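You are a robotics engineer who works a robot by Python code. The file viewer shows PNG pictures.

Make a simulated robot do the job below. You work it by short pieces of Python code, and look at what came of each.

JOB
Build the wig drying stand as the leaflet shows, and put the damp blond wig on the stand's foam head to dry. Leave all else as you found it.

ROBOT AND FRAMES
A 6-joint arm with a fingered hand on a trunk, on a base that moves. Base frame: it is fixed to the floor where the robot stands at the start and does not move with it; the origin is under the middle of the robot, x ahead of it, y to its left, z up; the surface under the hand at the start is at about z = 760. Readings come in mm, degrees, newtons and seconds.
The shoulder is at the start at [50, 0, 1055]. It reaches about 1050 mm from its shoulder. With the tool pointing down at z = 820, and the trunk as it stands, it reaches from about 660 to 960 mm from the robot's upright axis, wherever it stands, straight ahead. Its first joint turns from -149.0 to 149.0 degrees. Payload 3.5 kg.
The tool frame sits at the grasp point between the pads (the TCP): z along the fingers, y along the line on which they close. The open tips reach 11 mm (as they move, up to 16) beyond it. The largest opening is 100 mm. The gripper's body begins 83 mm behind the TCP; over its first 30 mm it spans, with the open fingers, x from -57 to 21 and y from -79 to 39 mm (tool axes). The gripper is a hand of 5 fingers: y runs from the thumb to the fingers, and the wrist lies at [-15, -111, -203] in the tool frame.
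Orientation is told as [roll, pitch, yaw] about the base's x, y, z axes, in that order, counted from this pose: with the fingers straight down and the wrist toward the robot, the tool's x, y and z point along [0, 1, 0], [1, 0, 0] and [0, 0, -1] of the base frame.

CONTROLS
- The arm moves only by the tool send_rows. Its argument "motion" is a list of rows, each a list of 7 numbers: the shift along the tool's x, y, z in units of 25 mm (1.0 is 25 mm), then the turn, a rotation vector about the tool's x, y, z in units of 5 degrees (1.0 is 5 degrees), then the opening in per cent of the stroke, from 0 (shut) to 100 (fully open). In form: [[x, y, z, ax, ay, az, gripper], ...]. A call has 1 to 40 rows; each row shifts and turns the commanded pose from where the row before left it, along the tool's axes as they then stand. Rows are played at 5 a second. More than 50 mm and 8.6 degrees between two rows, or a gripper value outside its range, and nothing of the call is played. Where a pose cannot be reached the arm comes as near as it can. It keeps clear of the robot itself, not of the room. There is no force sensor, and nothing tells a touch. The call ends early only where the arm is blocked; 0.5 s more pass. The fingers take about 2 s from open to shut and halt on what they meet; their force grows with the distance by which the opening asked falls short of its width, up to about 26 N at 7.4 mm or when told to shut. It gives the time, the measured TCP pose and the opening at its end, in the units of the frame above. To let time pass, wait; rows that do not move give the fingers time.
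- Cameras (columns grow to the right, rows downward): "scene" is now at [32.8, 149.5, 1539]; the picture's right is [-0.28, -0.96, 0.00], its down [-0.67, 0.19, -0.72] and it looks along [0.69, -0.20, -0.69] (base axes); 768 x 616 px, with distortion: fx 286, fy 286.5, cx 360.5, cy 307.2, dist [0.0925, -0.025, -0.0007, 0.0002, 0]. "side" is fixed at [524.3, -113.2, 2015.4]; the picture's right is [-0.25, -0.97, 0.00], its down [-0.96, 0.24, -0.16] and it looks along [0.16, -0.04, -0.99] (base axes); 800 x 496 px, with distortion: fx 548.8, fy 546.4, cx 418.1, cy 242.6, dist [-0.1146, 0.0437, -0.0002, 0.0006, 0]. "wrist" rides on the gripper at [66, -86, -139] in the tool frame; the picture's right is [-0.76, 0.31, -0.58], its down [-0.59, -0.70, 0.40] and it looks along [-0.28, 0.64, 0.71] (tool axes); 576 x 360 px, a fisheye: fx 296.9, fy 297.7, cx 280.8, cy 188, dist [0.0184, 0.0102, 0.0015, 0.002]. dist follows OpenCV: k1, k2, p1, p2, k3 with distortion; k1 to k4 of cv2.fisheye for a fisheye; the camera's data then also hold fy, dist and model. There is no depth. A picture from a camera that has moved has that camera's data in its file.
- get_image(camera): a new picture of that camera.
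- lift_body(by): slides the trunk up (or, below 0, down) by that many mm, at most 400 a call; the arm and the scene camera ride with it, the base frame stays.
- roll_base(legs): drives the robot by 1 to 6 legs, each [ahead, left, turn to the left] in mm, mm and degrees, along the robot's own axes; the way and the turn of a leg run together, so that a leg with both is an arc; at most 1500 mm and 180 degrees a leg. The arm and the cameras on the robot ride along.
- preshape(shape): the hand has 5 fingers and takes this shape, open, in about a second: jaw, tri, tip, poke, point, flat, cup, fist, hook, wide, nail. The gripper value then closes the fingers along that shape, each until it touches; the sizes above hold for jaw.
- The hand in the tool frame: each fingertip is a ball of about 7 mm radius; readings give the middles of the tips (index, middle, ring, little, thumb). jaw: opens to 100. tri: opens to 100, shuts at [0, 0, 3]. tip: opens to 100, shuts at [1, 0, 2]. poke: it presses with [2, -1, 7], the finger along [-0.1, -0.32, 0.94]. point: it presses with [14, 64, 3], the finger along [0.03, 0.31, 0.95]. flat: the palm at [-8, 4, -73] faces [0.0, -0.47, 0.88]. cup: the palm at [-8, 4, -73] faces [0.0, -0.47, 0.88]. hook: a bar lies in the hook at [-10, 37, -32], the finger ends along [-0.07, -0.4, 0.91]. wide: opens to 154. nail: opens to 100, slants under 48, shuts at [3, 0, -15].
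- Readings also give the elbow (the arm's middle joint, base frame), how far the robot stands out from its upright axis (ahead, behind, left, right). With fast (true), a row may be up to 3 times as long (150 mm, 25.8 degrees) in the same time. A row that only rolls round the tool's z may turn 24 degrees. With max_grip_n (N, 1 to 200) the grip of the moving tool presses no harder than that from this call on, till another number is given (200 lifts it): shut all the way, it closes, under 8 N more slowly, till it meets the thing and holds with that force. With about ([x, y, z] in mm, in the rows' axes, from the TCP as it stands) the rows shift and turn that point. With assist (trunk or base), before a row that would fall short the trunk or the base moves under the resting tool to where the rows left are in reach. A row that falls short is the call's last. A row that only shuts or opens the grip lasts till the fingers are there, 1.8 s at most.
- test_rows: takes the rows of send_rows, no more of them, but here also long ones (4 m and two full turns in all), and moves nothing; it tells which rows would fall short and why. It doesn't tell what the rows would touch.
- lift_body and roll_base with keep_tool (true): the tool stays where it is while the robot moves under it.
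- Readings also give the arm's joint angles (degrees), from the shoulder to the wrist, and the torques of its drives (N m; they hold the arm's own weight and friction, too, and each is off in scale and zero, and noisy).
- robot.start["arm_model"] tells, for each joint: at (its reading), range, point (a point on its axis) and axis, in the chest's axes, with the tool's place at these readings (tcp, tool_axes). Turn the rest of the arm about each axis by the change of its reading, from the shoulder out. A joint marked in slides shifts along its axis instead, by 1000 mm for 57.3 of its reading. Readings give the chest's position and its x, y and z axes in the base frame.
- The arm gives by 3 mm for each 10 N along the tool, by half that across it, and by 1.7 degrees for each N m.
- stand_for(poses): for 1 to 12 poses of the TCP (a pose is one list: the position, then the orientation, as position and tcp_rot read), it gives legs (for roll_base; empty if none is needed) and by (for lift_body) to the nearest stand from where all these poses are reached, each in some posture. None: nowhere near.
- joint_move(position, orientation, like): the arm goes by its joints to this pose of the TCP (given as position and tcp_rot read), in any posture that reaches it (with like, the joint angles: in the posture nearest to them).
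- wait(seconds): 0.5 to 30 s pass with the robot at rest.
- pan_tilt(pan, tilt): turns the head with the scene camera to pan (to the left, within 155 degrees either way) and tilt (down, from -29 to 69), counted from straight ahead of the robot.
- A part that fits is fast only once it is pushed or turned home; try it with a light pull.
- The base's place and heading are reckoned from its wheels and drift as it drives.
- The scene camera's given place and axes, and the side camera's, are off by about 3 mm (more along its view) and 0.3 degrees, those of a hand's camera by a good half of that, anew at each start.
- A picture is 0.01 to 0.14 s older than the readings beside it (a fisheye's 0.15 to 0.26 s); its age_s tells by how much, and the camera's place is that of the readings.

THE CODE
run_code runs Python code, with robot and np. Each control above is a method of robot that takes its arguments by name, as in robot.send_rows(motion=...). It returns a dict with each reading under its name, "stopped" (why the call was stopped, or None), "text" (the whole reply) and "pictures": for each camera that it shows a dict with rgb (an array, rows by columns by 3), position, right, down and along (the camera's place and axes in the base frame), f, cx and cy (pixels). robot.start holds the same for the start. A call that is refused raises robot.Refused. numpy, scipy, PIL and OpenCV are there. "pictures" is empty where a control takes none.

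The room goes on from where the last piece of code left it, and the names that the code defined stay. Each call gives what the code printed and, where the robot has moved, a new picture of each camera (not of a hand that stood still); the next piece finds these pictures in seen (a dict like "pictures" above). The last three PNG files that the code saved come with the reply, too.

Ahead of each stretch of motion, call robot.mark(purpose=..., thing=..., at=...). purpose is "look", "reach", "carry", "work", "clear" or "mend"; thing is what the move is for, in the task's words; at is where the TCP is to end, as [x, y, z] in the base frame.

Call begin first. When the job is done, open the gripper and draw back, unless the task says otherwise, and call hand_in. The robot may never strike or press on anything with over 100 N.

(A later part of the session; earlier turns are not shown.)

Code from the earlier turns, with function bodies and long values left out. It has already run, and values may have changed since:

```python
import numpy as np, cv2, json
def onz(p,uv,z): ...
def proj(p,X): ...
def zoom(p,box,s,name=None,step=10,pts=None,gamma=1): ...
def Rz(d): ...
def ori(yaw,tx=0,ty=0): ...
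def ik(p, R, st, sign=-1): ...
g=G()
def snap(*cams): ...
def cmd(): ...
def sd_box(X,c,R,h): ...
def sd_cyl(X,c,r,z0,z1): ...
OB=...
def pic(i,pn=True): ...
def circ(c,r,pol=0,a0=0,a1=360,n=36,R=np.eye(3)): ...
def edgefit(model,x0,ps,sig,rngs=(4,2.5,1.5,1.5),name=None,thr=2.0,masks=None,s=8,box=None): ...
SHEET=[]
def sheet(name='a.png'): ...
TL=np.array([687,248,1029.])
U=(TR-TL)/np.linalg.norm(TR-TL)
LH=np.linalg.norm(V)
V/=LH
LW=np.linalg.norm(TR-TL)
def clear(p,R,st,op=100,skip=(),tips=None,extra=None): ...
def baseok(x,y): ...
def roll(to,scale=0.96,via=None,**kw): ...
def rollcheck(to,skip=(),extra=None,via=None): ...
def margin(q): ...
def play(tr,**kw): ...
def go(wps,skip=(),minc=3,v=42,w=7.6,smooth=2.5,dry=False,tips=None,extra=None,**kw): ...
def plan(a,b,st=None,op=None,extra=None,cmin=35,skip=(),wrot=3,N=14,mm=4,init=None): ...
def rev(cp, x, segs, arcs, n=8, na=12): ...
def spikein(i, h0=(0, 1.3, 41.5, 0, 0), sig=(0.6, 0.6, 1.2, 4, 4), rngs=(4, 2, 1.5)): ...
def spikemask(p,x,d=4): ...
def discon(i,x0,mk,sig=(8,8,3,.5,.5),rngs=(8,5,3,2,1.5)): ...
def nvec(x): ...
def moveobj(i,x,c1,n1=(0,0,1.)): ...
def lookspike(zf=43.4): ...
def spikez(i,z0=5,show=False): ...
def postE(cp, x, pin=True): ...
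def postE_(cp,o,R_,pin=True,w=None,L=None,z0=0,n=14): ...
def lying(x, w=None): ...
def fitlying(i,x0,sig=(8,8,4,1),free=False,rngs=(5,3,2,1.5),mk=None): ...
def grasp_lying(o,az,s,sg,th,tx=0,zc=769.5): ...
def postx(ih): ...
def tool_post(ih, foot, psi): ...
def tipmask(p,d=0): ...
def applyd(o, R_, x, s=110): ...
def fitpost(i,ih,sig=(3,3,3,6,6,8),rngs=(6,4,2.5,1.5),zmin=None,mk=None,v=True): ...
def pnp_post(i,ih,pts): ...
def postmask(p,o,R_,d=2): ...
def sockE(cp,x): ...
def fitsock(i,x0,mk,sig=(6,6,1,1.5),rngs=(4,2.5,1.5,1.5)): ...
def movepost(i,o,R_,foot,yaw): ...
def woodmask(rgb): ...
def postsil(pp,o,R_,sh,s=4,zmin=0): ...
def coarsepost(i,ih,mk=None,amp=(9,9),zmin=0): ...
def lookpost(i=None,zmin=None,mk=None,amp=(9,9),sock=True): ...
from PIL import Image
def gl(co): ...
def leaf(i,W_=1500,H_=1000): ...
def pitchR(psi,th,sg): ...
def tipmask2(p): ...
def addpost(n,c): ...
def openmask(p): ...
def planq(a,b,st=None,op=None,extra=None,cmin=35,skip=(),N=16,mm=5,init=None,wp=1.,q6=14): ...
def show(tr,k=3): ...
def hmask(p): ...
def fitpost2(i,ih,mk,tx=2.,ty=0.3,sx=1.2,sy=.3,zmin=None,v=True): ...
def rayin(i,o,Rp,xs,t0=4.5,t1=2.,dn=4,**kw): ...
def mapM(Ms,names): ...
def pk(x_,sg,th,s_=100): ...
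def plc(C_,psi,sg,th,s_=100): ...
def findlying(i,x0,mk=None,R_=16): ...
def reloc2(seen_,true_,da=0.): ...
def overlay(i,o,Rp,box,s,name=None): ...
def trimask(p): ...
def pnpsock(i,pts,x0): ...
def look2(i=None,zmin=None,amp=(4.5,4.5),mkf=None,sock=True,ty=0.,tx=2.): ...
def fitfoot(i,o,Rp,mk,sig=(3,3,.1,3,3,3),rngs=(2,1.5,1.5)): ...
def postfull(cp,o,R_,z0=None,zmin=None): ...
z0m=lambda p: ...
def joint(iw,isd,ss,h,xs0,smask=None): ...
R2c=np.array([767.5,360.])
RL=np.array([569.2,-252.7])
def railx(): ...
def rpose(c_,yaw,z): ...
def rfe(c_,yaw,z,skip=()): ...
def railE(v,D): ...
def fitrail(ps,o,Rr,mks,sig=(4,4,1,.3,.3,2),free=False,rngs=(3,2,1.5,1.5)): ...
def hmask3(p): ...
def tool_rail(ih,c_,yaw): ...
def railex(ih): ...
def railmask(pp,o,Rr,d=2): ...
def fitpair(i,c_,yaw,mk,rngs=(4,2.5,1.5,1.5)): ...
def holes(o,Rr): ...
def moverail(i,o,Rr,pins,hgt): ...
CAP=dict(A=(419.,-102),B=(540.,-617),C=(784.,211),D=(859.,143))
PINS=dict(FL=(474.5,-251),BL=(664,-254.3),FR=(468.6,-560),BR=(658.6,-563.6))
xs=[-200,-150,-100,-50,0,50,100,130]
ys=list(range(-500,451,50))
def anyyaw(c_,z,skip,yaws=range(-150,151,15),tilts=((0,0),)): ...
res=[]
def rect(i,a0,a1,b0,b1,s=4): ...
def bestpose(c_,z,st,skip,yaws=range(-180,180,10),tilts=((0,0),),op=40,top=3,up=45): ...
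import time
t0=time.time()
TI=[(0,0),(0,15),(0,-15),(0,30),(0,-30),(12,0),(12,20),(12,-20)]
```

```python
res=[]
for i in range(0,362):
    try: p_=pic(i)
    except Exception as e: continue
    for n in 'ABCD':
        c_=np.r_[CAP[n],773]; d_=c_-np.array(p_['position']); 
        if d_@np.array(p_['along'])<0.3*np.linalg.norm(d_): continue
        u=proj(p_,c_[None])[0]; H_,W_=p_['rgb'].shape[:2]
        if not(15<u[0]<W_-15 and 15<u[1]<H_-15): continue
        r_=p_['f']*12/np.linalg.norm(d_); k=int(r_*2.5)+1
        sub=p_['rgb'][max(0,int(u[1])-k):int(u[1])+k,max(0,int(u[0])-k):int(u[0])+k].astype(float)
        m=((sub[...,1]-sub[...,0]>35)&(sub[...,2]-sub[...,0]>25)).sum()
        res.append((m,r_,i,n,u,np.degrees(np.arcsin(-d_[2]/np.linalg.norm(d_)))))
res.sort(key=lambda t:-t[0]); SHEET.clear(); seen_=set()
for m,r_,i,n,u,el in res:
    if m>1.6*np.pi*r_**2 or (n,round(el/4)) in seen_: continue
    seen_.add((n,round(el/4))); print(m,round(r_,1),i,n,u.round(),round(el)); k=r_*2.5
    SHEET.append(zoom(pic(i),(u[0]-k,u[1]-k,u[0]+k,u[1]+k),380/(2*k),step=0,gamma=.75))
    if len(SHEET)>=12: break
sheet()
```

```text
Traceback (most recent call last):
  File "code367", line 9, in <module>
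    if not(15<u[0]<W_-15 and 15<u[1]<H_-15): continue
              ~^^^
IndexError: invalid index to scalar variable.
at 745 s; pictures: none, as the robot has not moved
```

```python
res=[]
for i in range(0,362):
    try: p_=pic(i)
    except Exception as e: continue
    for n in 'ABCD':
        c_=np.r_[CAP[n],773]; d_=c_-np.array(p_['position']); 
        if d_@np.array(p_['along'])<0.3*np.linalg.norm(d_): continue
        u=np.ravel(proj(p_,c_[None])); H_,W_=p_['rgb'].shape[:2]
        if not(15<u[0]<W_-15 and 15<u[1]<H_-15): continue
        r_=p_['f']*12/np.linalg.norm(d_); k=int(r_*2.5)+1
        sub=p_['rgb'][max(0,int(u[1])-k):int(u[1])+k,max(0,int(u[0])-k):int(u[0])+k].astype(float)
        m=((sub[...,1]-sub[...,0]>35)&(sub[...,2]-sub[...,0]>25)).sum()
        res.append((m,r_,i,n,u,np.degrees(np.arcsin(-d_[2]/np.linalg.norm(d_)))))
res.sort(key=lambda t:-t[0]); SHEET.clear(); seen_=set()
for m,r_,i,n,u,el in res:
    if m>1.6*np.pi*r_**2 or (n,round(el/4)) in seen_: continue
    seen_.add((n,round(el/4))); print(m,round(r_,1),i,n,u.round(),round(el)); k=r_*2.5
    SHEET.append(zoom(pic(i),(u[0]-k,u[1]-k,u[0]+k,u[1]+k),380/(2*k),step=0,gamma=.75))
    if len(SHEET)>=12: break
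sheet()
```

```text
1061 17.6 233 C [95. 33.] 55
1053 17.2 234 C [105.  34.] 47
1010 16.6 232 C [74. 76.] 51
813 14.3 233 D [ 40. 155.] 42
712 13.1 232 D [ 32. 185.] 38
615 12.0 121 D [268. 197.] 48
492 14.9 228 C [343. 344.] 35
466 12.5 187 B [34. 96.] 50
387 12.3 128 C [199.  89.] 31
292 10.5 221 D [314.  89.] 29
288 13.5 227 D [319. 177.] 32
253 10.5 121 C [202. 140.] 41
at 745 s; pictures: a.png
```

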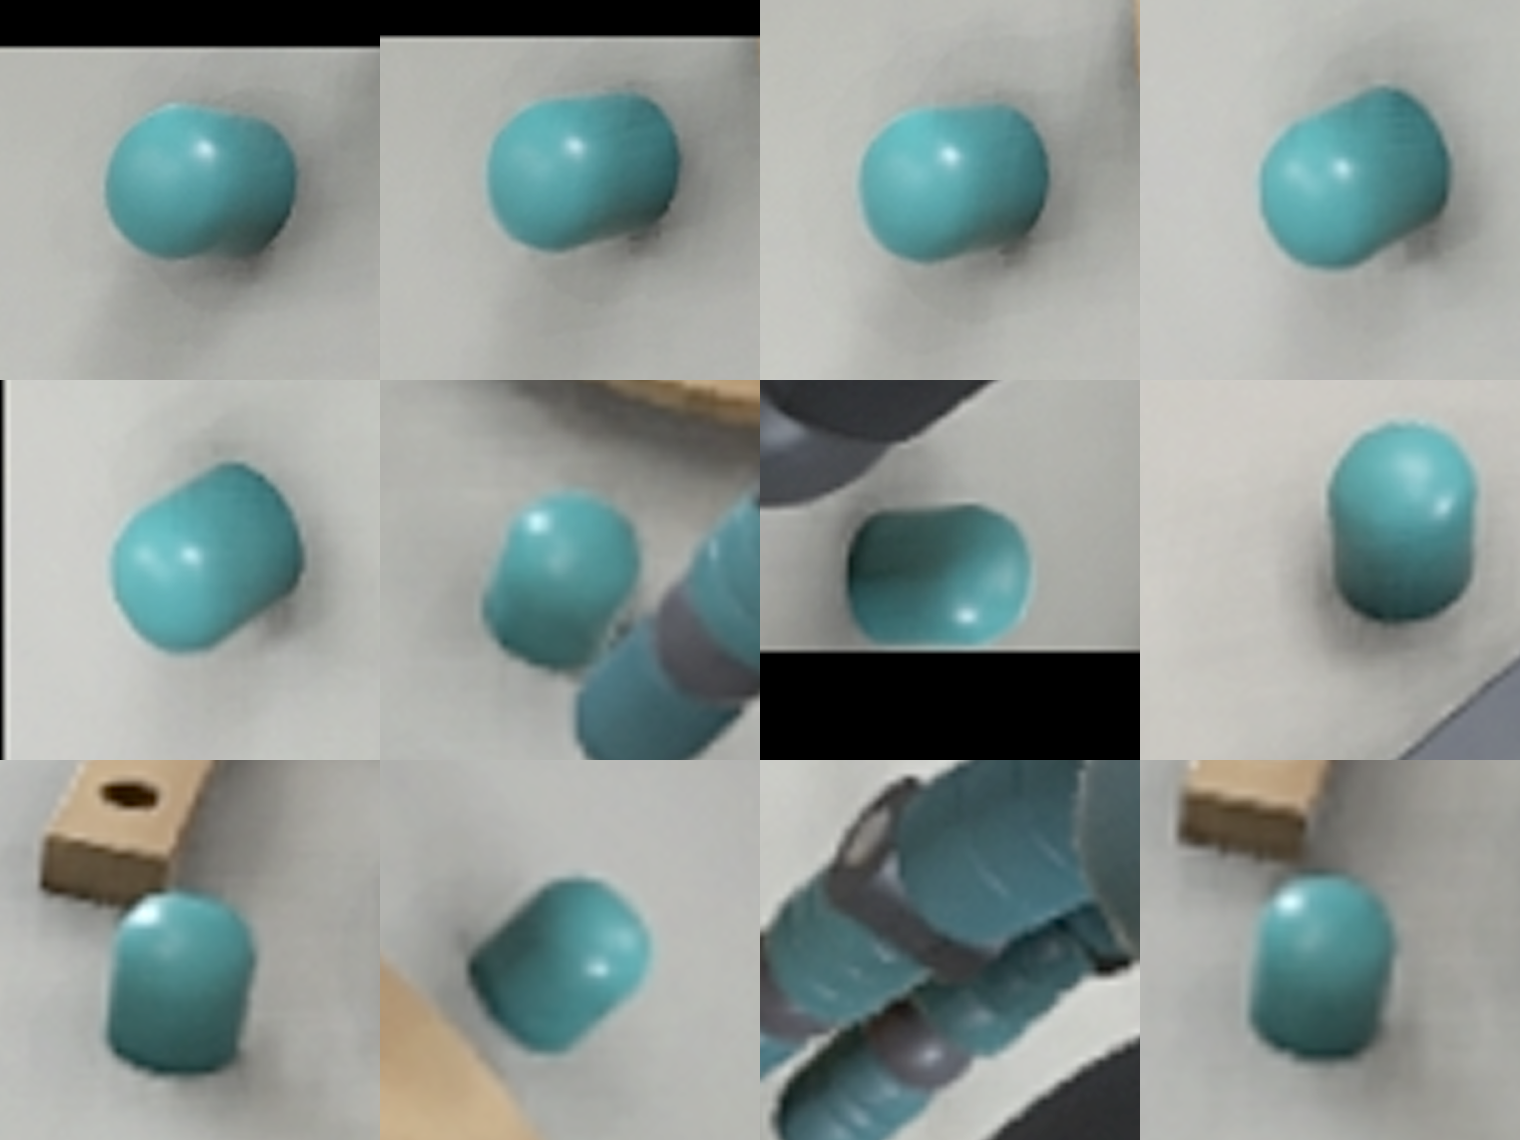

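```python
def capE(v,D,nd=22):
    r1,h1,r2,c2=D; E=[rev(v,[0,0,0,0,0],[(0,r1,h1,r1,0)],[(0,r1,'near',0,75)],n=8,na=16)]
    S=np.array([r2,r2,c2]); w=(np.array(v)-[0,0,h1])/S; d=np.linalg.norm(w); n=w/d; e1=np.cross([0,0,1.],n); e1/=np.linalg.norm(e1); e2=np.cross(n,e1)
    t=np.radians(np.linspace(5,175,nd)); rr=np.sqrt(1-1/d**2); P_=(n/d+rr*(np.cos(t)[:,None]*e1+np.sin(t)[:,None]*e2))*S+[0,0,h1]; T_=(-np.sin(t)[:,None]*e1+np.cos(t)[:,None]*e2)*S; T_/=np.linalg.norm(T_,axis=1)[:,None]
    E.append(np.c_[P_,T_,np.zeros(nd)]); return np.vstack(E)
def tealc(p_,c_,k=2.2):
    u=np.ravel(proj(p_,c_)); r_=p_['f']*12/np.linalg.norm(c_-np.array(p_['position'])); k=int(r_*k)+1; y0,x0=max(0,int(u[1])-k),max(0,int(u[0])-k)
    sub=p_['rgb'][y0:int(u[1])+k,x0:int(u[0])+k].astype(float); m=(sub[...,1]-sub[...,0])/(sub[...,1]+sub[...,0]+10)>.13; yy,xx=np.nonzero(m); return onz(p_,[xx.mean()+x0,yy.mean()+y0],c_[2])
SHEET.clear(); VV=[(233,'C'),(234,'C'),(232,'C'),(233,'D'),(232,'D'),(187,'B'),(128,'C'),(121,'C')]
for i,n in VV:
    p_=pic(i); c_=tealc(p_,np.r_[CAP[n],774]); c_[2]=760.5; cp=np.array(p_['position'])
    def model(x,k): o=c_+np.r_[x[:2],0]; E=capE(cp-o,np.array([11.3,18,12,10])+x[2:]); E[:,:3]+=o; return E
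    x=edgefit(model,np.zeros(6),[p_],(5,5,3,5,3,5),masks=[np.zeros(p_['rgb'].shape[:2],np.uint8)],thr=1.5)
    D_=np.array([11.3,18,12,10])+x[2:]; print(i,n,(c_[:2]+x[:2]).round(1),D_.round(2),'H %.1f'%(D_[1]+D_[3]),'rms %.2f'%g.fit['rms'],g.fit['sd'].round(2))
sheet()
```

```text
233 C [783.1 211.1] [10.5  14.61 10.65 11.44] H 26.1 rms 0.25 [0.06 0.15 0.1  1.47 0.24 2.03]
234 C [781.5 211.3] [10.57 16.41 10.45  7.65] H 24.1 rms 0.16 [0.05 0.15 0.07 1.13 0.24 1.69]
232 C [782.9 209.7] [10.61 16.31 10.58  8.09] H 24.4 rms 0.20 [0.05 0.15 0.08 1.38 0.28 2.13]
233 D [858.5 145.4] [10.6  14.56 10.67 10.42] H 25.0 rms 0.15 [0.06 0.16 0.07 1.3  0.26 1.61]
232 D [858.6 143.9] [10.66 16.15 10.49  8.24] H 24.4 rms 0.13 [0.08 0.18 0.08 1.2  0.28 1.55]
187 B [ 525.3 -617.6] [10.63 14.52 11.04 10.17] H 24.7 rms 0.14 [0.13 0.15 0.09 1.56 0.3  2.16]
128 C [783.8 205.4] [10.54 17.13 10.31  5.81] H 22.9 rms 0.25 [0.08 0.25 0.1  1.25 0.36 1.73]
121 C [783.3 209.7] [10.49 16.52 10.23  8.12] H 24.6 rms 0.18 [0.08 0.26 0.12 1.59 0.37 2.15]
at 745 s; pictures: a.png
```

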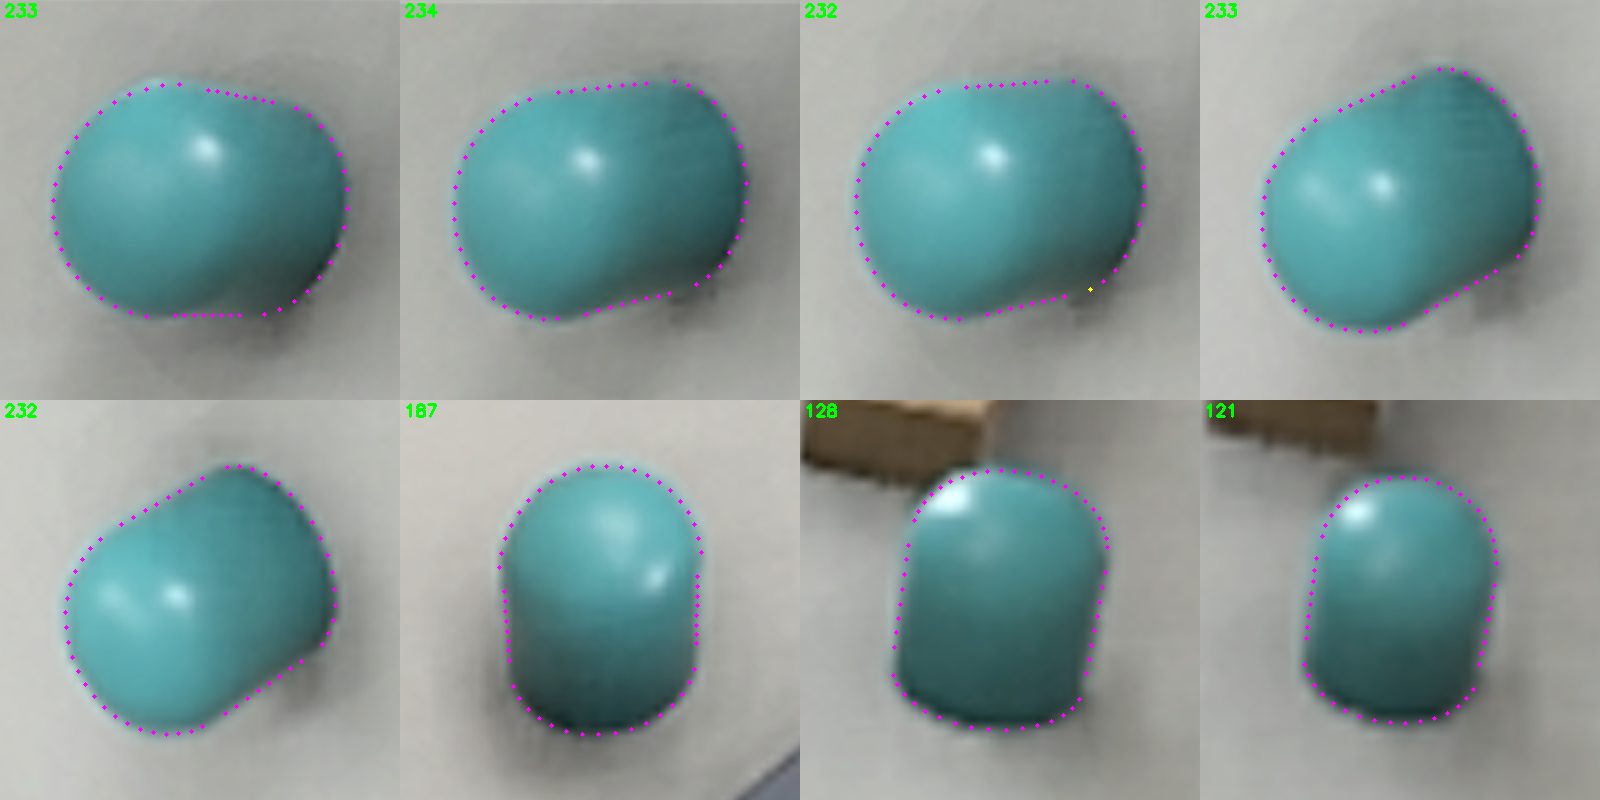

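```python
CD=np.array([10.55,16.,10.55,8.4])
SHEET.clear()
for i in (153,356,360):
    p_=pic(i)
    for n in 'ABCD':
        try: print(i,n,tealc(p_,np.r_[CAP[n],774],2.6).round(1),end=' | ')
        except Exception as e: print(i,n,'-',end=' | ')
    print()
for i in range(340,360):
    p_=pic(i)
    if p_['model']=='fisheye':
        try:
            u=np.ravel(proj(p_,np.r_[CAP['B'],774])); print(i,u.round(),tealc(p_,np.r_[532,-617,774],2.2).round(1))
        except Exception as e: pass
p_=pic(359); zoom(p_,(200,220,290,290),10,'a.png',pts=proj(p_,[[540,-617,774],[525,-617,774]]))
```

```text
153 A [ 417.3 -101.3  774. ] | 153 B [ 531.1 -617.7  774. ] | 153 C [781.5 209.1 774. ] | 153 D [856.9 143.2 774. ] | 
356 A [ 417.4 -101.4  774. ] | code370:8: RuntimeWarning: Mean of empty slice.
  sub=p_['rgb'][y0:int(u[1])+k,x0:int(u[0])+k].astype(float); m=(sub[...,1]-sub[...,0])/(sub[...,1]+sub[...,0]+10)>.13; yy,xx=np.nonzero(m); return onz(p_,[xx.mean()+x0,yy.mean()+y0],c_[2])
356 B [nan nan nan] | 356 C [781.5 209.3 774. ] | 356 D [856.8 143.1 774. ] | 
360 A [ 417.4 -101.4  774. ] | 360 B [nan nan nan] | 360 C [781.4 209.1 774. ] | 360 D [857. 143. 774.] | 
340 [ 92. 117.] [ 530.8 -615.2  774. ]
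343 [128.  85.] [ 533.2 -610.6  774. ]
345 [138.  90.] [ 531.2 -607.7  774. ]
347 [146.  94.] [ 528.9 -608.9  774. ]
349 [174. 121.] [ 528.5 -604.5  774. ]
352 [441. 273.] [ 527.8 -608.   774. ]
354 [470. 261.] [ 489.4 -561.6  774. ]
355 [221. 254.] [ 532.5 -616.   774. ]
357 [224. 253.] [ 526.9 -613.9  774. ]
358 [232. 251.] [ 526.  -613.1  774. ]
359 [232. 251.] [ 525.8 -613.1  774. ]
at 745 s; pictures: a.png
```

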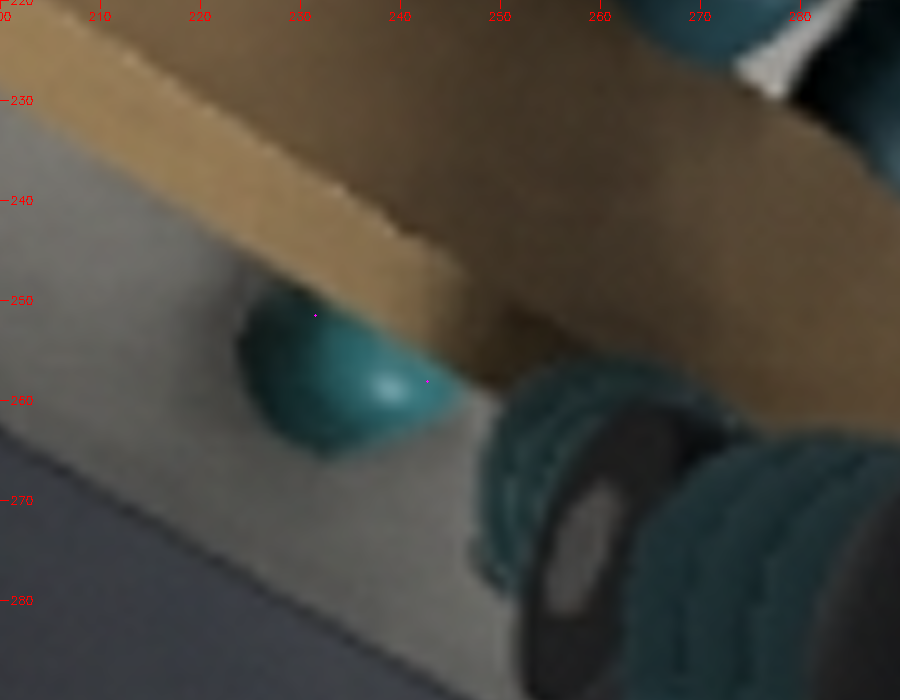

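```python
CAP['B']=(531.,-617.); CAP['C']=(783.,210.5); CAP['D']=(858.5,144.); CAP['A']=(418.5,-101.5)
OB['capB']=lambda X:sd_cyl(X,(531,-617),13,760,786)
TI=[(0,0),(0,10),(0,20),(0,30),(0,-15),(0,-30),(-15,0)]
for st in ([10,70,.3,1213],[-106,-46,.3,1213],[-100,-400,.3,1213],[-100,-600,.3,1213],[-120,-750,.3,1213],[30,-600,.3,1213]):
    print(st,round(baseok(*st[:2])))
    for ti in TI:
        print('   B',ti,[(a_[0],a_[1],float(a_[4]),a_[5],a_[6]) for a_ in bestpose(CAP['B'],774,st,('table','table2','capA','capB','rail2'),yaws=range(-180,180,10),tilts=[ti],top=3)])
```

```text
[10, 70, 0.3, 1213] 234
   B (0, 0) [(-13.3, -20, 6.7, 'railR', -13), (-17.9, -30, 10.9, 'railR', -18), (-29.1, -40, 14.3, 'railR', -29)]
   B (0, 10) [(-9.9, -40, 9.8, 'railR', -10), (-12.0, -30, 4.6, 'railR', -12), (-23.5, -50, 14.2, 'railR', -23)]
   B (0, 20) [(-11.6, -50, 10.8, 'postFR', -12), (-17.5, -40, 4.5, 'postFR', -17), (-21.7, -140, 7.8, 'railR', -22)]
   B (0, 30) [(-14.8, -60, 13.7, 'railR', -15), (-19.0, -70, 19.7, 'railR', -19), (-19.8, -130, 21.2, 'railR', -20)]
   B (0, -15) [(-7.7, 10, 5.7, 'railR', -8), (-20.0, 0, 10.5, 'railR', -20), (-31.6, -10, 14.4, 'railR', -32)]
   B (0, -30) [(-13.3, 30, 8.4, 'railR', -13), (-27.0, -50, 16.4, 'railR', -27), (-27.5, -40, 20.6, 'railR', -28)]
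   B (-15, 0) [(5.5, -10, 6.9, 'railR', 6), (-9.4, -20, 14.1, 'railR', -9), (-20.9, -90, 21.1, 'railR', -21)]
[-106, -46, 0.3, 1213] 398
   B (0, 0) [(-13.3, -10, 11.7, 'railR', -13), (-13.3, -20, 15.9, 'railR', -13), (-17.9, -30, 19.1, 'railR', -18)]
   B (0, 10) [(-9.9, -40, 19.1, 'railR', -10), (-12.0, -30, 14.9, 'railR', -12), (-19.0, -10, 3.9, 'railR', -19)]
   B (0, 20) [(-11.6, -50, 21.1, 'postFR', -12), (-13.8, -20, 2.9, 'railR', -14), (-17.5, -40, 16.0, 'postFR', -17)]
   B (0, 30) [(-7.3, -30, 4.0, 'railR', -7), (-13.9, -40, 11.9, 'railR', -14), (-14.8, -60, 24.7, 'railR', -15)]
   B (0, -15) [(2.0, 30, 5.4, 'railR', 2), (1.0, 20, 10.9, 'railR', 1), (-7.7, 10, 15.6, 'railR', -8)]
   B (0, -30) [(3.3, 50, 6.9, 'railR', 3), (-4.5, 40, 13.6, 'railR', -4), (-13.3, 30, 19.4, 'railR', -13)]
   B (-15, 0) [(15.3, 0, 12.3, 'railR', 15), (np.float64(13.2), 10, 4.4, 'railR', 21), (5.5, -10, 19.3, 'railR', 6)]
[-100, -400, 0.3, 1213] 238
   B (0, 0) [(15.3, 30, 28.1, 'railR', 15), (14.6, 40, 24.4, 'railR', 15), (14.4, 80, 26.5, 'railR', 14)]
   B (0, 10) [(26.2, 30, 19.1, 'railR', 26), (24.3, 40, 13.6, 'railR', 24), (22.2, 50, 9.9, 'railR', 22)]
   B (0, 20) [(38.3, 20, 24.8, 'railR', 38), (37.6, 30, 12.7, 'railR', 38), (23.6, 10, 28.5, 'railR', 24)]
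   B (0, 30) [(47.1, 20, 19.6, 'sockets', 47), (42.6, 10, 27.8, 'sockets', 43), (34.9, 0, 26.8, 'railR', 35)]
   B (0, -15) [(13.1, 90, 30.6, 'railR', 13), (12.9, 80, 30.7, 'railR', 13), (10.3, 100, 24.7, 'railR', 10)]
   B (0, -30) [(15.2, 110, 9.1, 'railR', 15), (14.3, 100, 15.0, 'railR', 14), (12.5, 90, 20.7, 'sockets', 13)]
   B (-15, 0) [(30.6, 90, 12.7, 'railR', 31), (30.4, 80, 19.0, 'railR', 30), (29.7, 70, 24.7, 'railR', 30)]
[-100, -600, 0.3, 1213] 173
   B (0, 0) [(15.3, 30, 18.4, 'railR', 15), (14.6, 40, 23.2, 'railR', 15), (14.4, 80, 25.8, 'railR', 14)]
   B (0, 10) [(26.2, 30, 26.3, 'railR', 26), (24.3, 40, 28.0, 'railR', 24), (22.2, 50, 18.7, 'railR', 22)]
   B (0, 20) [(38.3, 20, 26.1, 'railR', 38), (37.6, 30, 27.1, 'railR', 38), (34.3, 40, 22.4, 'railR', 34)]
   B (0, 30) [(48.9, 30, 26.5, 'railR', 49), (47.1, 20, 25.4, 'sockets', 47), (44.4, 40, 17.1, 'railR', 44)]
   B (0, -15) [(13.1, 90, 28.8, 'railR', 13), (12.9, 80, 28.0, 'railR', 13), (10.3, 100, 29.5, 'railR', 10)]
   B (0, -30) [(18.2, 130, 7.1, 'railR', 18), (16.7, 120, 12.8, 'railR', 17), (15.2, 110, 18.4, 'railR', 15)]
   B (-15, 0) [(30.6, 90, 25.0, 'railR', 31), (30.4, 80, 27.5, 'railR', 30), (29.7, 70, 26.4, 'railR', 30)]
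[-120, -750, 0.3, 1213] 184
   B (0, 0) [(15.3, 30, 23.5, 'railR', 15), (14.6, 40, 27.2, 'railR', 15), (14.4, 80, 22.9, 'railR', 14)]
   B (0, 10) [(26.2, 30, 27.5, 'railR', 26), (24.3, 40, 28.2, 'railR', 24), (22.2, 50, 29.0, 'railR', 22)]
   B (0, 20) [(38.3, 20, 26.3, 'railR', 38), (37.6, 30, 27.1, 'railR', 38), (34.3, 40, 28.0, 'railR', 34)]
   B (0, 30) [(48.9, 30, 26.3, 'railR', 49), (47.1, 20, 25.2, 'sockets', 47), (44.4, 40, 27.4, 'railR', 44)]
   B (0, -15) [(13.1, 90, 29.0, 'railR', 13), (12.9, 80, 28.3, 'railR', 13), (10.3, 100, 29.7, 'railR', 10)]
   B (0, -30) [(19.8, 140, 10.7, 'railR', 20), (18.2, 130, 16.5, 'railR', 18), (16.7, 120, 22.2, 'railR', 17)]
   B (-15, 0) [(30.6, 90, 28.1, 'railR', 31), (30.4, 80, 27.2, 'railR', 30), (29.7, 70, 26.2, 'railR', 30)]
[30, -600, 0.3, 1213] 45
   B (0, 0) [(14.4, 80, 7.5, 'railR', 14), (14.3, 90, 13.3, 'railR', 14), (8.2, 100, 18.6, 'railR', 8)]
   B (0, 10) [(20.2, 60, 6.8, 'railR', 20), (18.3, 70, 13.1, 'railR', 18), (16.5, 80, 17.3, 'railR', 16)]
   B (0, 20) [(30.7, 50, 10.9, 'railR', 31), (np.float64(20.0), 60, 6.7, 'railR', 27), (np.float64(12.8), 40, 4.3, 'railR', 34)]
   B (0, 30) [(np.float64(35.7), 40, 11.9, 'railR', 44), (np.float64(20.4), 30, 6.8, 'railR', 49), (np.float64(8.0), 50, 2.7, 'head', 37)]
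   B (0, -15) [(10.3, 100, 4.2, 'railR', 10), (7.8, 110, 10.4, 'railR', 8), (5.7, 120, 16.2, 'railR', 6)]
   B (0, -30) [(16.7, 120, 6.1, 'railR', 17), (0.8, 170, 5.3, 'head', 1), (-20.6, -180, 2.3, 'head', -21)]
   B (-15, 0) [(30.6, 90, 22.6, 'railR', 31), (30.4, 80, 14.7, 'railR', 30), (25.4, 100, 18.8, 'railR', 25)]
at 745 s; pictures: none, as the robot has not moved
```

```python
ih=g.ihr; print(ih)
def sc2(P_,st,op,skip,extra=None):
    m=min(margin(ik(p,R,st)[0]) for p,R in P_); cl={}
    for p,R in P_:
        for k,v in clear(p,R,st,op,skip,None,extra).items(): cl[k]=min(cl.get(k,1e9),v)
    k=min(cl,key=cl.get); return '%5.1f %-8s%3d'%(m,k,cl[k])
for X,Y in ((-20,60),(0,40),(0,80),(20,40),(20,70),(30,100),(50,60),(0,110)):
    st=[X,Y,.3,1213]
    pk=rpose(R2c,-2,768.7); pl=tool_rail(ih,np.r_[RL,917.3],179)
    print((X,Y),'pick',sc2([pk,(pk[0]+[0,0,48],pk[1])],st,44,('table','rail2')),'| place',sc2([pl,(pl[0]+[0,0,35],pl[1])],st,42,('railL',)),
      '| A',[(a_[0],a_[1],a_[3],float(a_[4]),a_[5]) for a_ in bestpose(CAP['A'],774,st,('table','capA'),yaws=range(-180,180,10),tilts=[(0,0),(0,10),(0,-10)],top=3)])
```

```text
(array([-1.29, -1.65,  1.56]), array([[ 1.  , -0.03,  0.01],
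       [-0.03, -1.  ,  0.03],
       [ 0.01, -0.03, -1.  ]]))
(-20, 60) pick  27.4 leaflet  41 | place   7.3 leaflet  55 | A [(np.float64(16.6), 90, -10, 5.5, 'leaflet'), (16.3, 100, -10, 10.7, 'leaflet'), (15.4, 90, 0, 14.4, 'leaflet')]
(0, 40) pick  30.3 leaflet  41 | place   7.7 leaflet  55 | A [(15.4, 90, 0, 5.8, 'leaflet'), (14.5, 100, 0, 10.1, 'postFL'), (12.3, 110, 0, 13.7, 'leaflet')]
(0, 80) pick  32.2 leaflet  41 | place   6.1 leaflet  55 | A [(16.3, 100, -10, 9.5, 'leaflet'), (15.4, 90, 0, 13.0, 'leaflet'), (14.5, 100, 0, 17.0, 'postFL')]
(20, 40) pick  32.2 leaflet  41 | place   7.2 leaflet  55 | A [(14.5, 100, 0, 4.9, 'postFL'), (12.3, 110, 0, 8.3, 'leaflet'), (8.2, 120, 0, 11.1, 'leaflet')]
(20, 70) pick  31.8 leaflet  41 | place   6.0 leaflet  55 | A [(15.4, 90, 0, 6.2, 'leaflet'), (14.5, 100, 0, 10.1, 'postFL'), (12.3, 110, 0, 13.3, 'leaflet')]
(30, 100) pick  31.2 leaflet  41 | place   4.7 leaflet  55 | A [(16.3, 100, -10, 6.6, 'leaflet'), (15.4, 90, 0, 9.7, 'leaflet'), (14.5, 100, 0, 13.4, 'postFL')]
(50, 60) pick  31.2 leaflet  41 | place   5.7 leaflet  55 | A [(np.float64(11.9), 110, 0, 4.0, 'leaflet'), (8.2, 120, 0, 6.3, 'leaflet'), (4.7, 130, 0, 8.0, 'leaflet')]
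(0, 110) pick  31.9 leaflet  41 | place   5.1 leaflet  55 | A [(20.8, 90, -10, 10.6, 'leaflet'), (16.3, 100, -10, 15.5, 'leaflet'), (np.float64(15.8), 80, -10, 5.3, 'leaflet')]
at 745 s; pictures: none, as the robot has not moved
```

```python
p,R=cmd(); g.hold=0
robot.mark(purpose='clear',thing='first rail',at=(p+[-15,5,95]).tolist())
p1=p+[0,0,2.5]
play([(p1,R,44.)])
go([(p1+[0,0,30],R,44,18),(p+[-15,5,95],R,44)],skip=('railR','railL'))
ids=snap('wrist','side')
zoom(pic(ids['side']),(430,160,700,370),5,'a.png',step=20)
```

```text
t 745.7 at [ 562.  -566.4  913. ] err [-0.1 -1.4 -0.9] rerr [-0.1   0.18  0.25] w 20.3 F [-0.4  0.7  1.6] t6 0.05
rows 6 margin 26.6 jump 2 qmin [ 34.  82.   0.  13. -36. -70.  65.] qmax [ 34.  89.   0.  14. -34. -64.  70.] {'column': 68, 'postFR': 57}
t 747.9 at [ 546.3 -558.7 1005.7] err [-0.9  1.4 -0.7] rerr [-0.1   0.08  0.26] w 44.5 F [0.2 0.1 0.5] t6 -0.02
pics {'wrist': 362, 'side': 363}
at 748 s; pictures: scene, wrist, side, a.png
```

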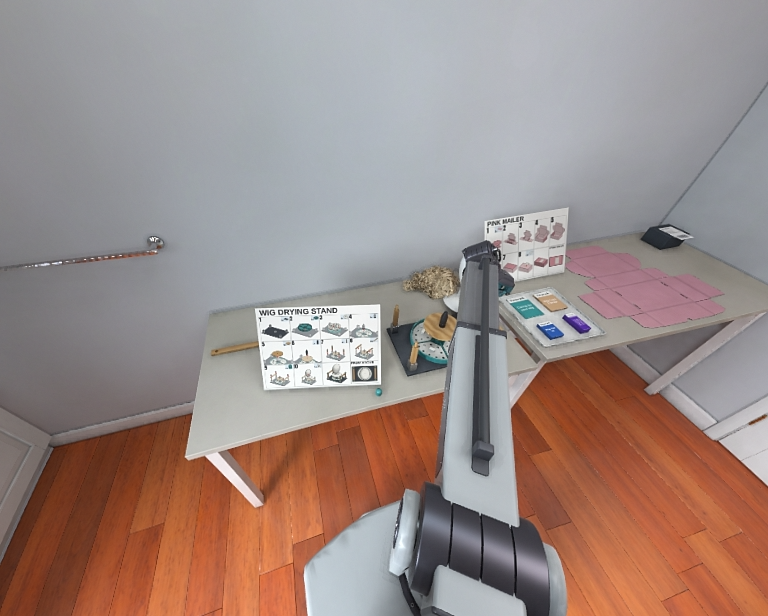

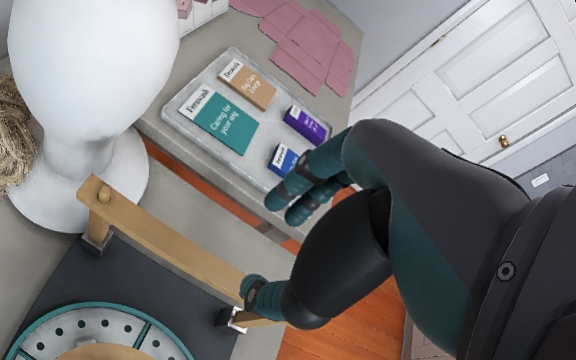

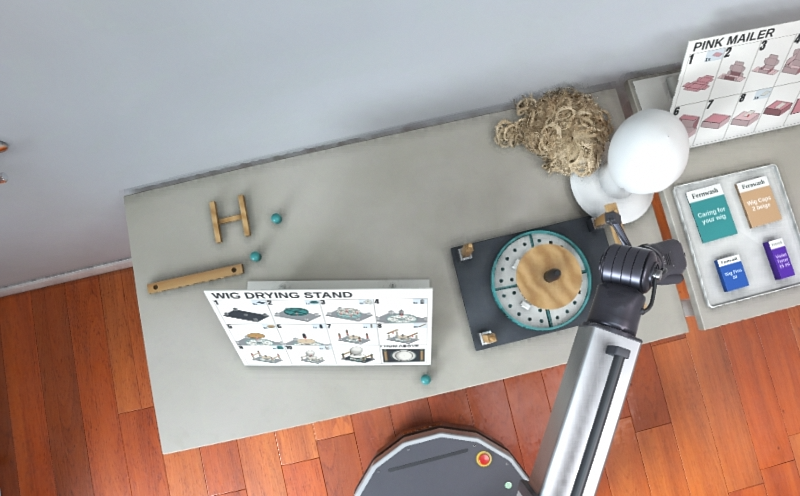

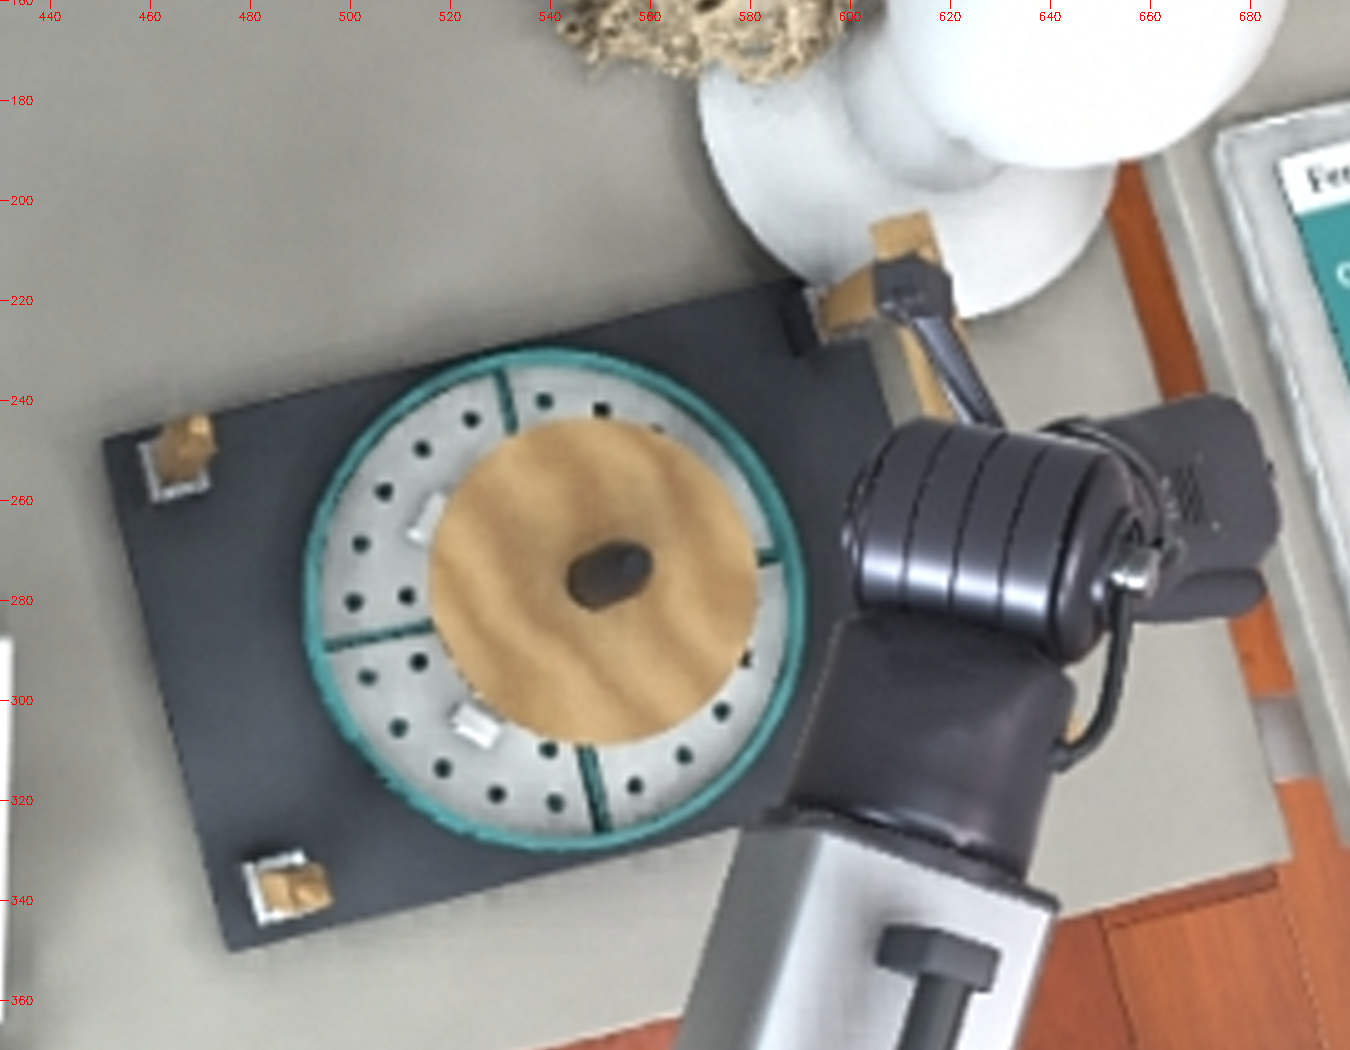

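```python
pk=rpose(R2c,-2,768.7); hov=(pk[0]+[0,0,48],pk[1])
assert rollcheck((-22,70))>30
robot.mark(purpose='reach',thing='second rail',at=hov[0].tolist())
roll((-22,70),scale=0.98)
wp=plan(cmd(),hov,op=44,cmin=45,skip=('table','rail2'),N=18)
g.hold=2; tr=go([(p,R,44) for p,R in wp],skip=('table','rail2'),dry=True); show(tr)
```

```text
roll clear {'spk2': 72, 'railR': 78}
stand 15 [ -23.1   70.7    0.1 1213.1] None
t 749.6 at [ 629.1 -443.9 1006.2] err [0. 0. 0.] rerr [0. 0. 0.] w 44.6 F [-0.1  0.4  0.5] t6 0.01
plan cost 1.4 viol 0.0 [ 55.  16.  27. -44. -10.   0.  11.  14.  22.  -3.  15.   9.  12.   0.   1.]
rows 26 margin 19.0 jump 6 qmin [-24.  75.   0.  10. -34. -75.  38.] qmax [ 34.  91.   0.  16. -21. -43.  64.] {'leaflet': 41, 'rest': 65, 'postBL': 42, 'railL': 50}
[[630, -435, 1007], [647, -332, 1012], [672, -215, 986], [711, -107, 939], [762, 2, 911], [807, 117, 905], [821, 237, 890], [783, 337, 838], [768, 360, 820]]
[[-34, -70, 64], [-26, -74, 51], [-21, -74, 41], [-23, -69, 38], [-30, -67, 39], [-34, -66, 39], [-32, -62, 39], [-25, -48, 39], [-23, -43, 38]]
at 750 s; pictures: scene, wrist, side
```

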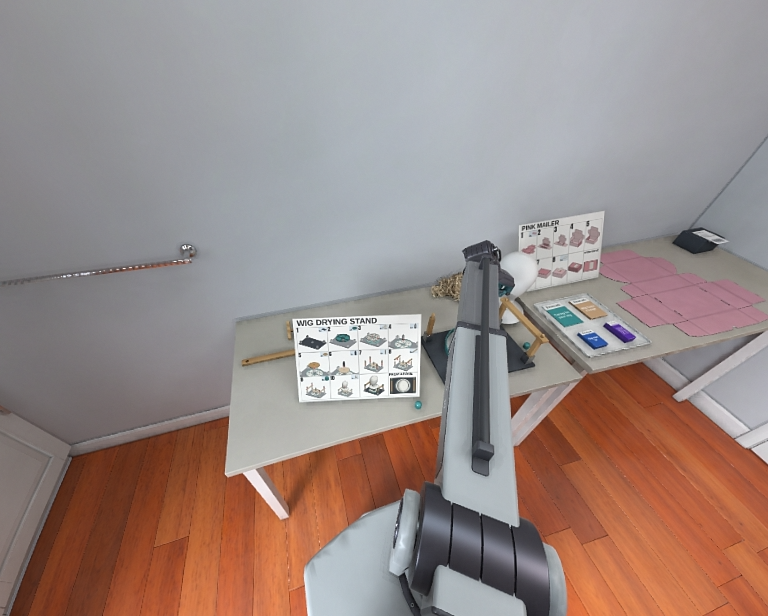

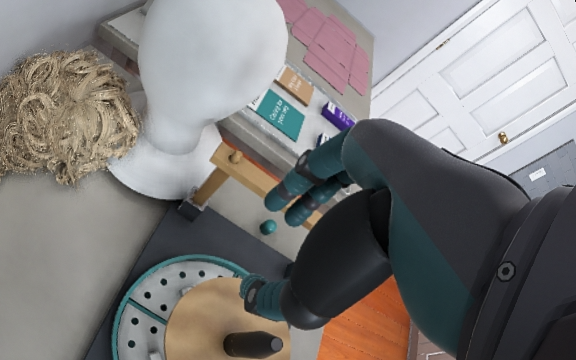

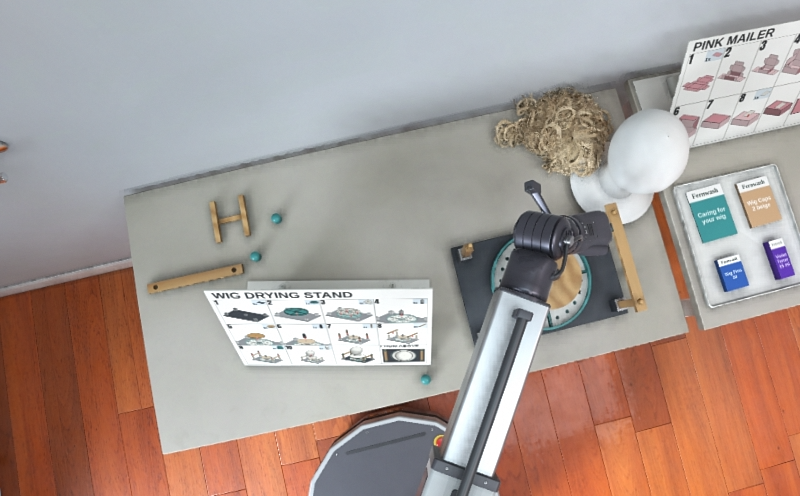

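```python
ids=snap('wrist'); i=ids['wrist']; p_=pic(i)
print('capB',tealc(p_,np.r_[CAP['B'],774],2.6).round(1))
pts=np.vstack([proj(p_,circ((566.7,-408.6,865.5),70,n=60)[:,:3]),proj(p_,[[566.7,-408.6,940],[*PINS['BR'],929],[*CAP['B'],774]]),proj(p_,circ((565,-407.7,795),110,n=60)[:,:3])])
zoom(p_,(90,130,330,360),5,'a.png',step=20,pts=pts)
```

```text
pics {'wrist': 364}
capB [ 530.1 -629.4  774. ]
at 750 s; pictures: a.png
```

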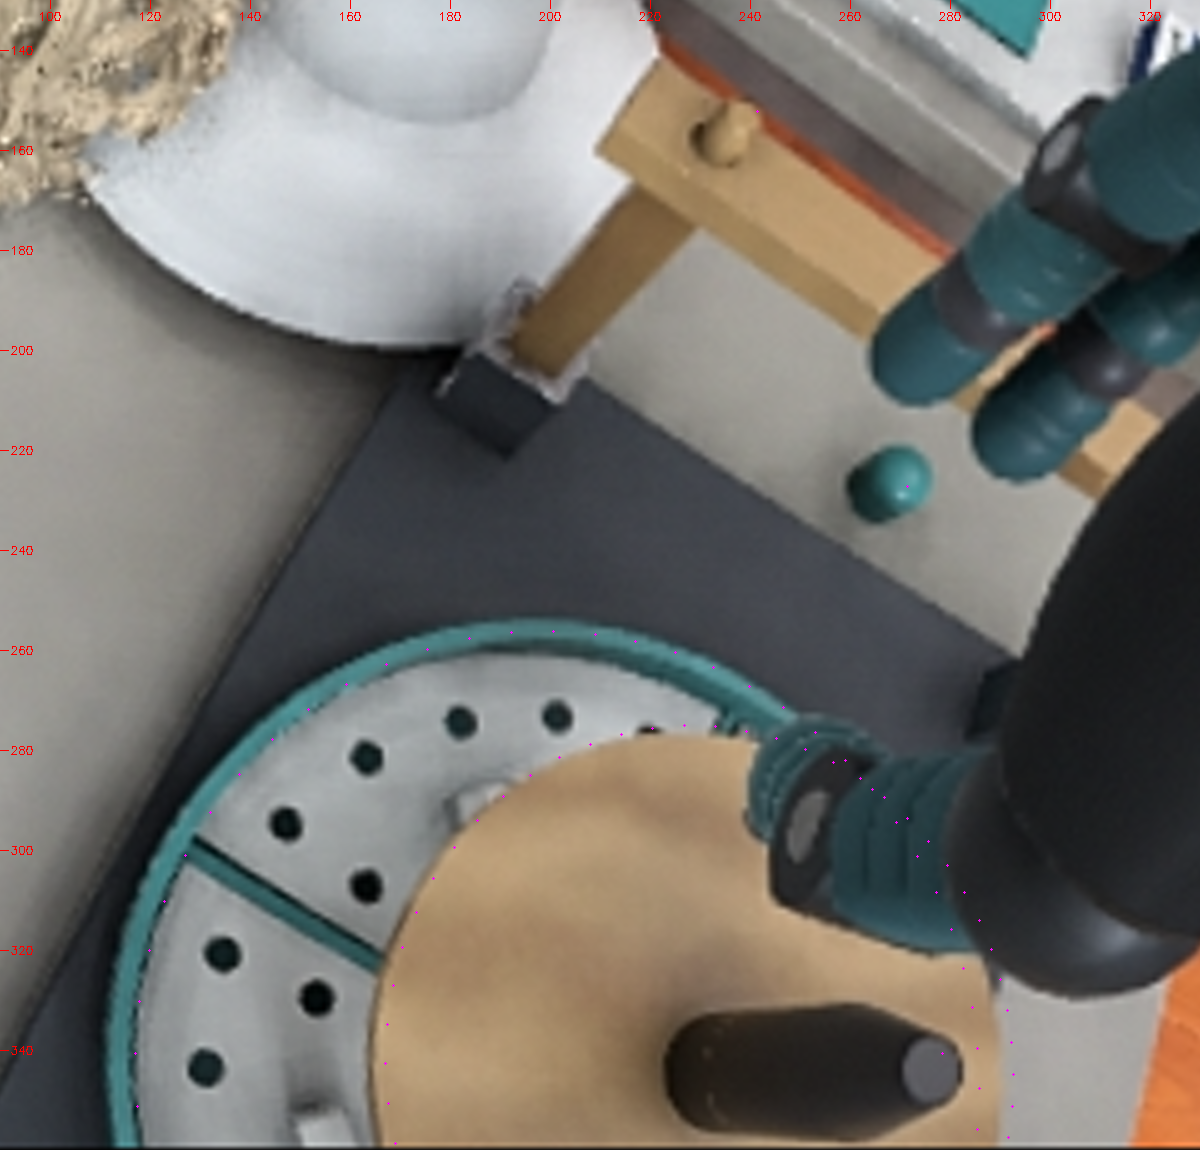

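```python
s_=onz(p_,[276.3,344.2],940); print(s_, onz(p_,[268,226.5],774))
reloc2(s_,(566.7,-408.6),0)
wp=plan(cmd(),hov,op=44,cmin=50,skip=('table','rail2'),N=18)
g.hold=2; go([(p,R,44) for p,R in wp],skip=('table','rail2'),minc=30)
ids=snap('wrist'); i=ids['wrist']; p_=pic(i)
SHEET.clear(); o,Rr=fitrail([p_],np.r_[R2c,771.5],Rz(88),[hmask3(p_)],sig=(8,8,1,.3,.3,2),rngs=(8,5,3,2,1.5)); sheet()
```

```text
[ 567.71 -405.2   940.  ] [ 537.17 -614.34  774.  ]
corr [ 4.28  0.16 -1.58] stand [ -24.1   67.3    0.1 1213.1]
plan cost 1.1 viol 0.0 [ 42.  17.  50. -22. -24.  -7.  11.  17.   4.  -1.  12.   1.   7. -11.   6.]
rows 26 margin 15.3 jump 8 qmin [-24.  75.   0.   8. -34. -79.  39.] qmax [ 34.  89.   0.  16. -21. -43.  64.] {'leaflet': 47, 'rest': 68, 'postBL': 49, 'railL': 55}
t 755.5 at [765.9 361.  820.4] err [-1.6  1.   0.7] rerr [ 0.09 -0.2   0.02] w 44.6 F [ 0.7  0.4 -0.8] t6 -0.04
pics {'wrist': 365}
rail [768.04 361.42 757.1 ] yaw 88.08 pitch -0.38 roll -20.00 n 107 rms 0.33 [0.22 0.28 0.57 0.64 0.37 0.1 ]
at 756 s; pictures: scene, wrist, side, a.png
```

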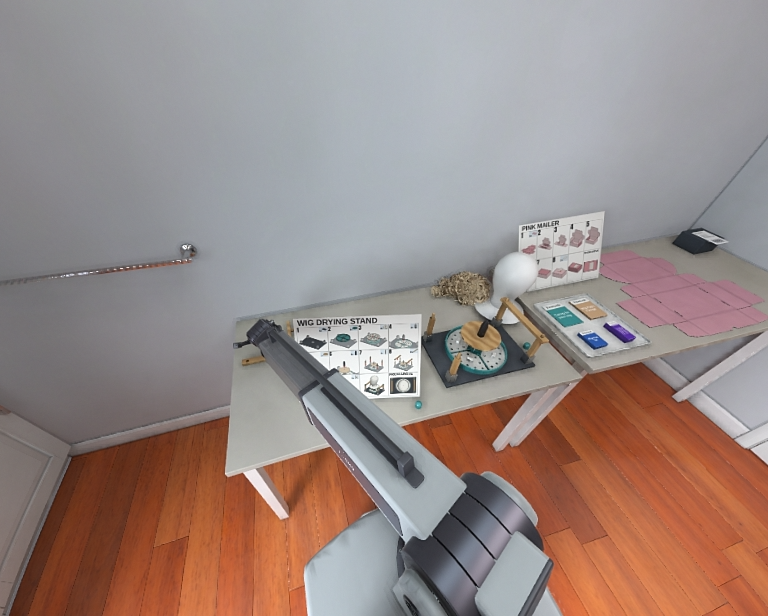

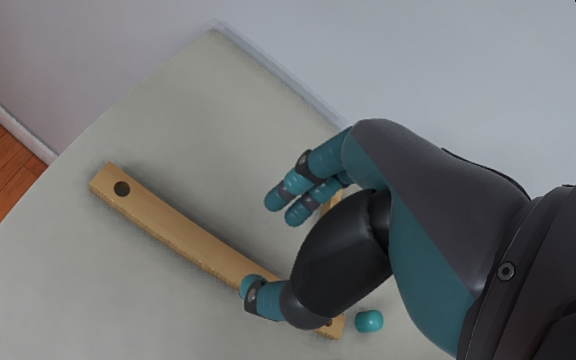

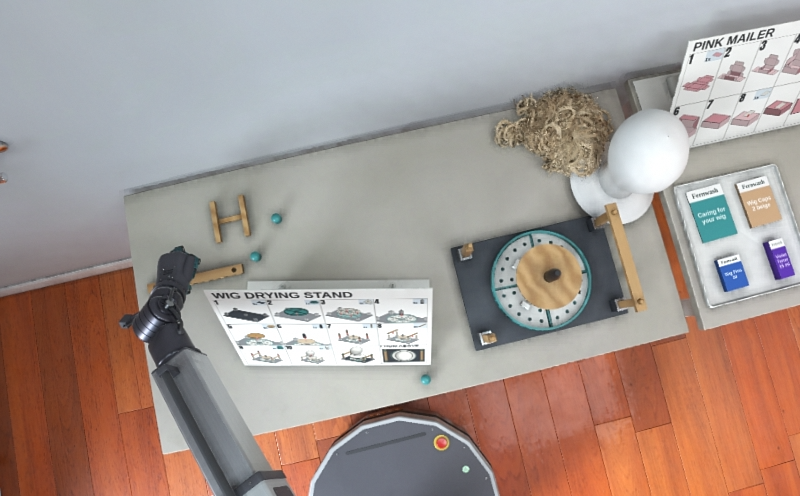

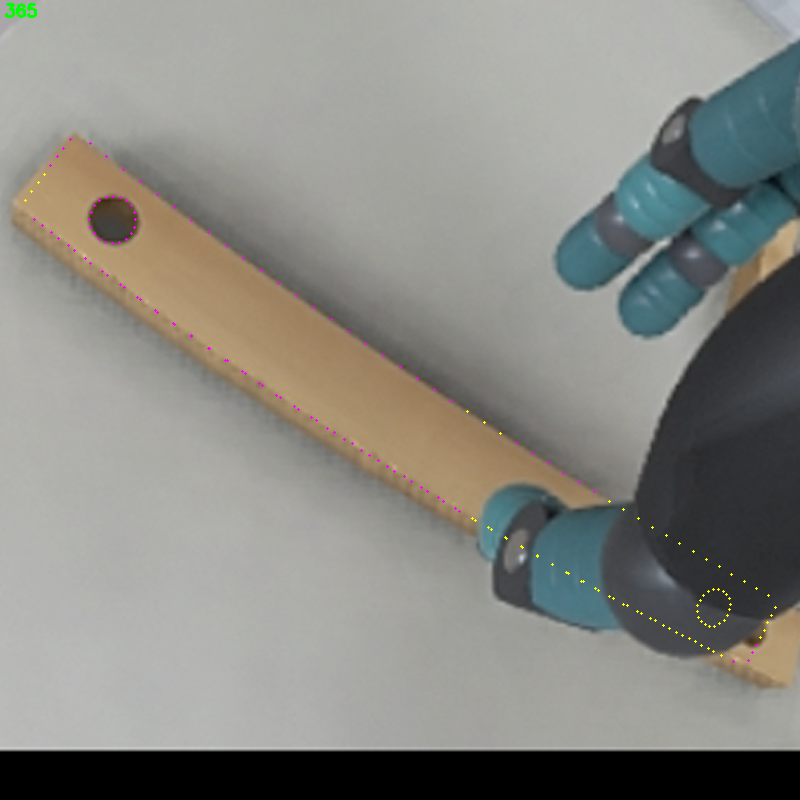

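```python
h1=onz(p_,[122,189],771.5); h2=onz(p_,[326.5,322],771.5); print(h1,h2,np.linalg.norm(h1-h2), 'capC',tealc(p_,np.r_[onz(p_,[370,321],774)],1.6))
d_=h1-h2; yw=np.degrees(np.arctan2(d_[1],d_[0])); c0=h1-d_/np.linalg.norm(d_)*95
SHEET.clear(); o,Rr=fitrail([p_],c0,Rz(yw),[hmask3(p_)],sig=(3,3,1,.2,.3,1),rngs=(2.5,2,1.5,1.5)); sheet()
```

```text
[764.56 453.54 771.5 ] [756.84 263.   771.5 ] 190.69998414474034 capC [775.35 212.4  774.  ]
rail [761.5  358.92 772.37] yaw 88.29 pitch -0.12 roll 0.10 n 122 rms 0.16 [0.13 0.12 0.27 0.21 0.19 0.09]
at 756 s; pictures: a.png
```

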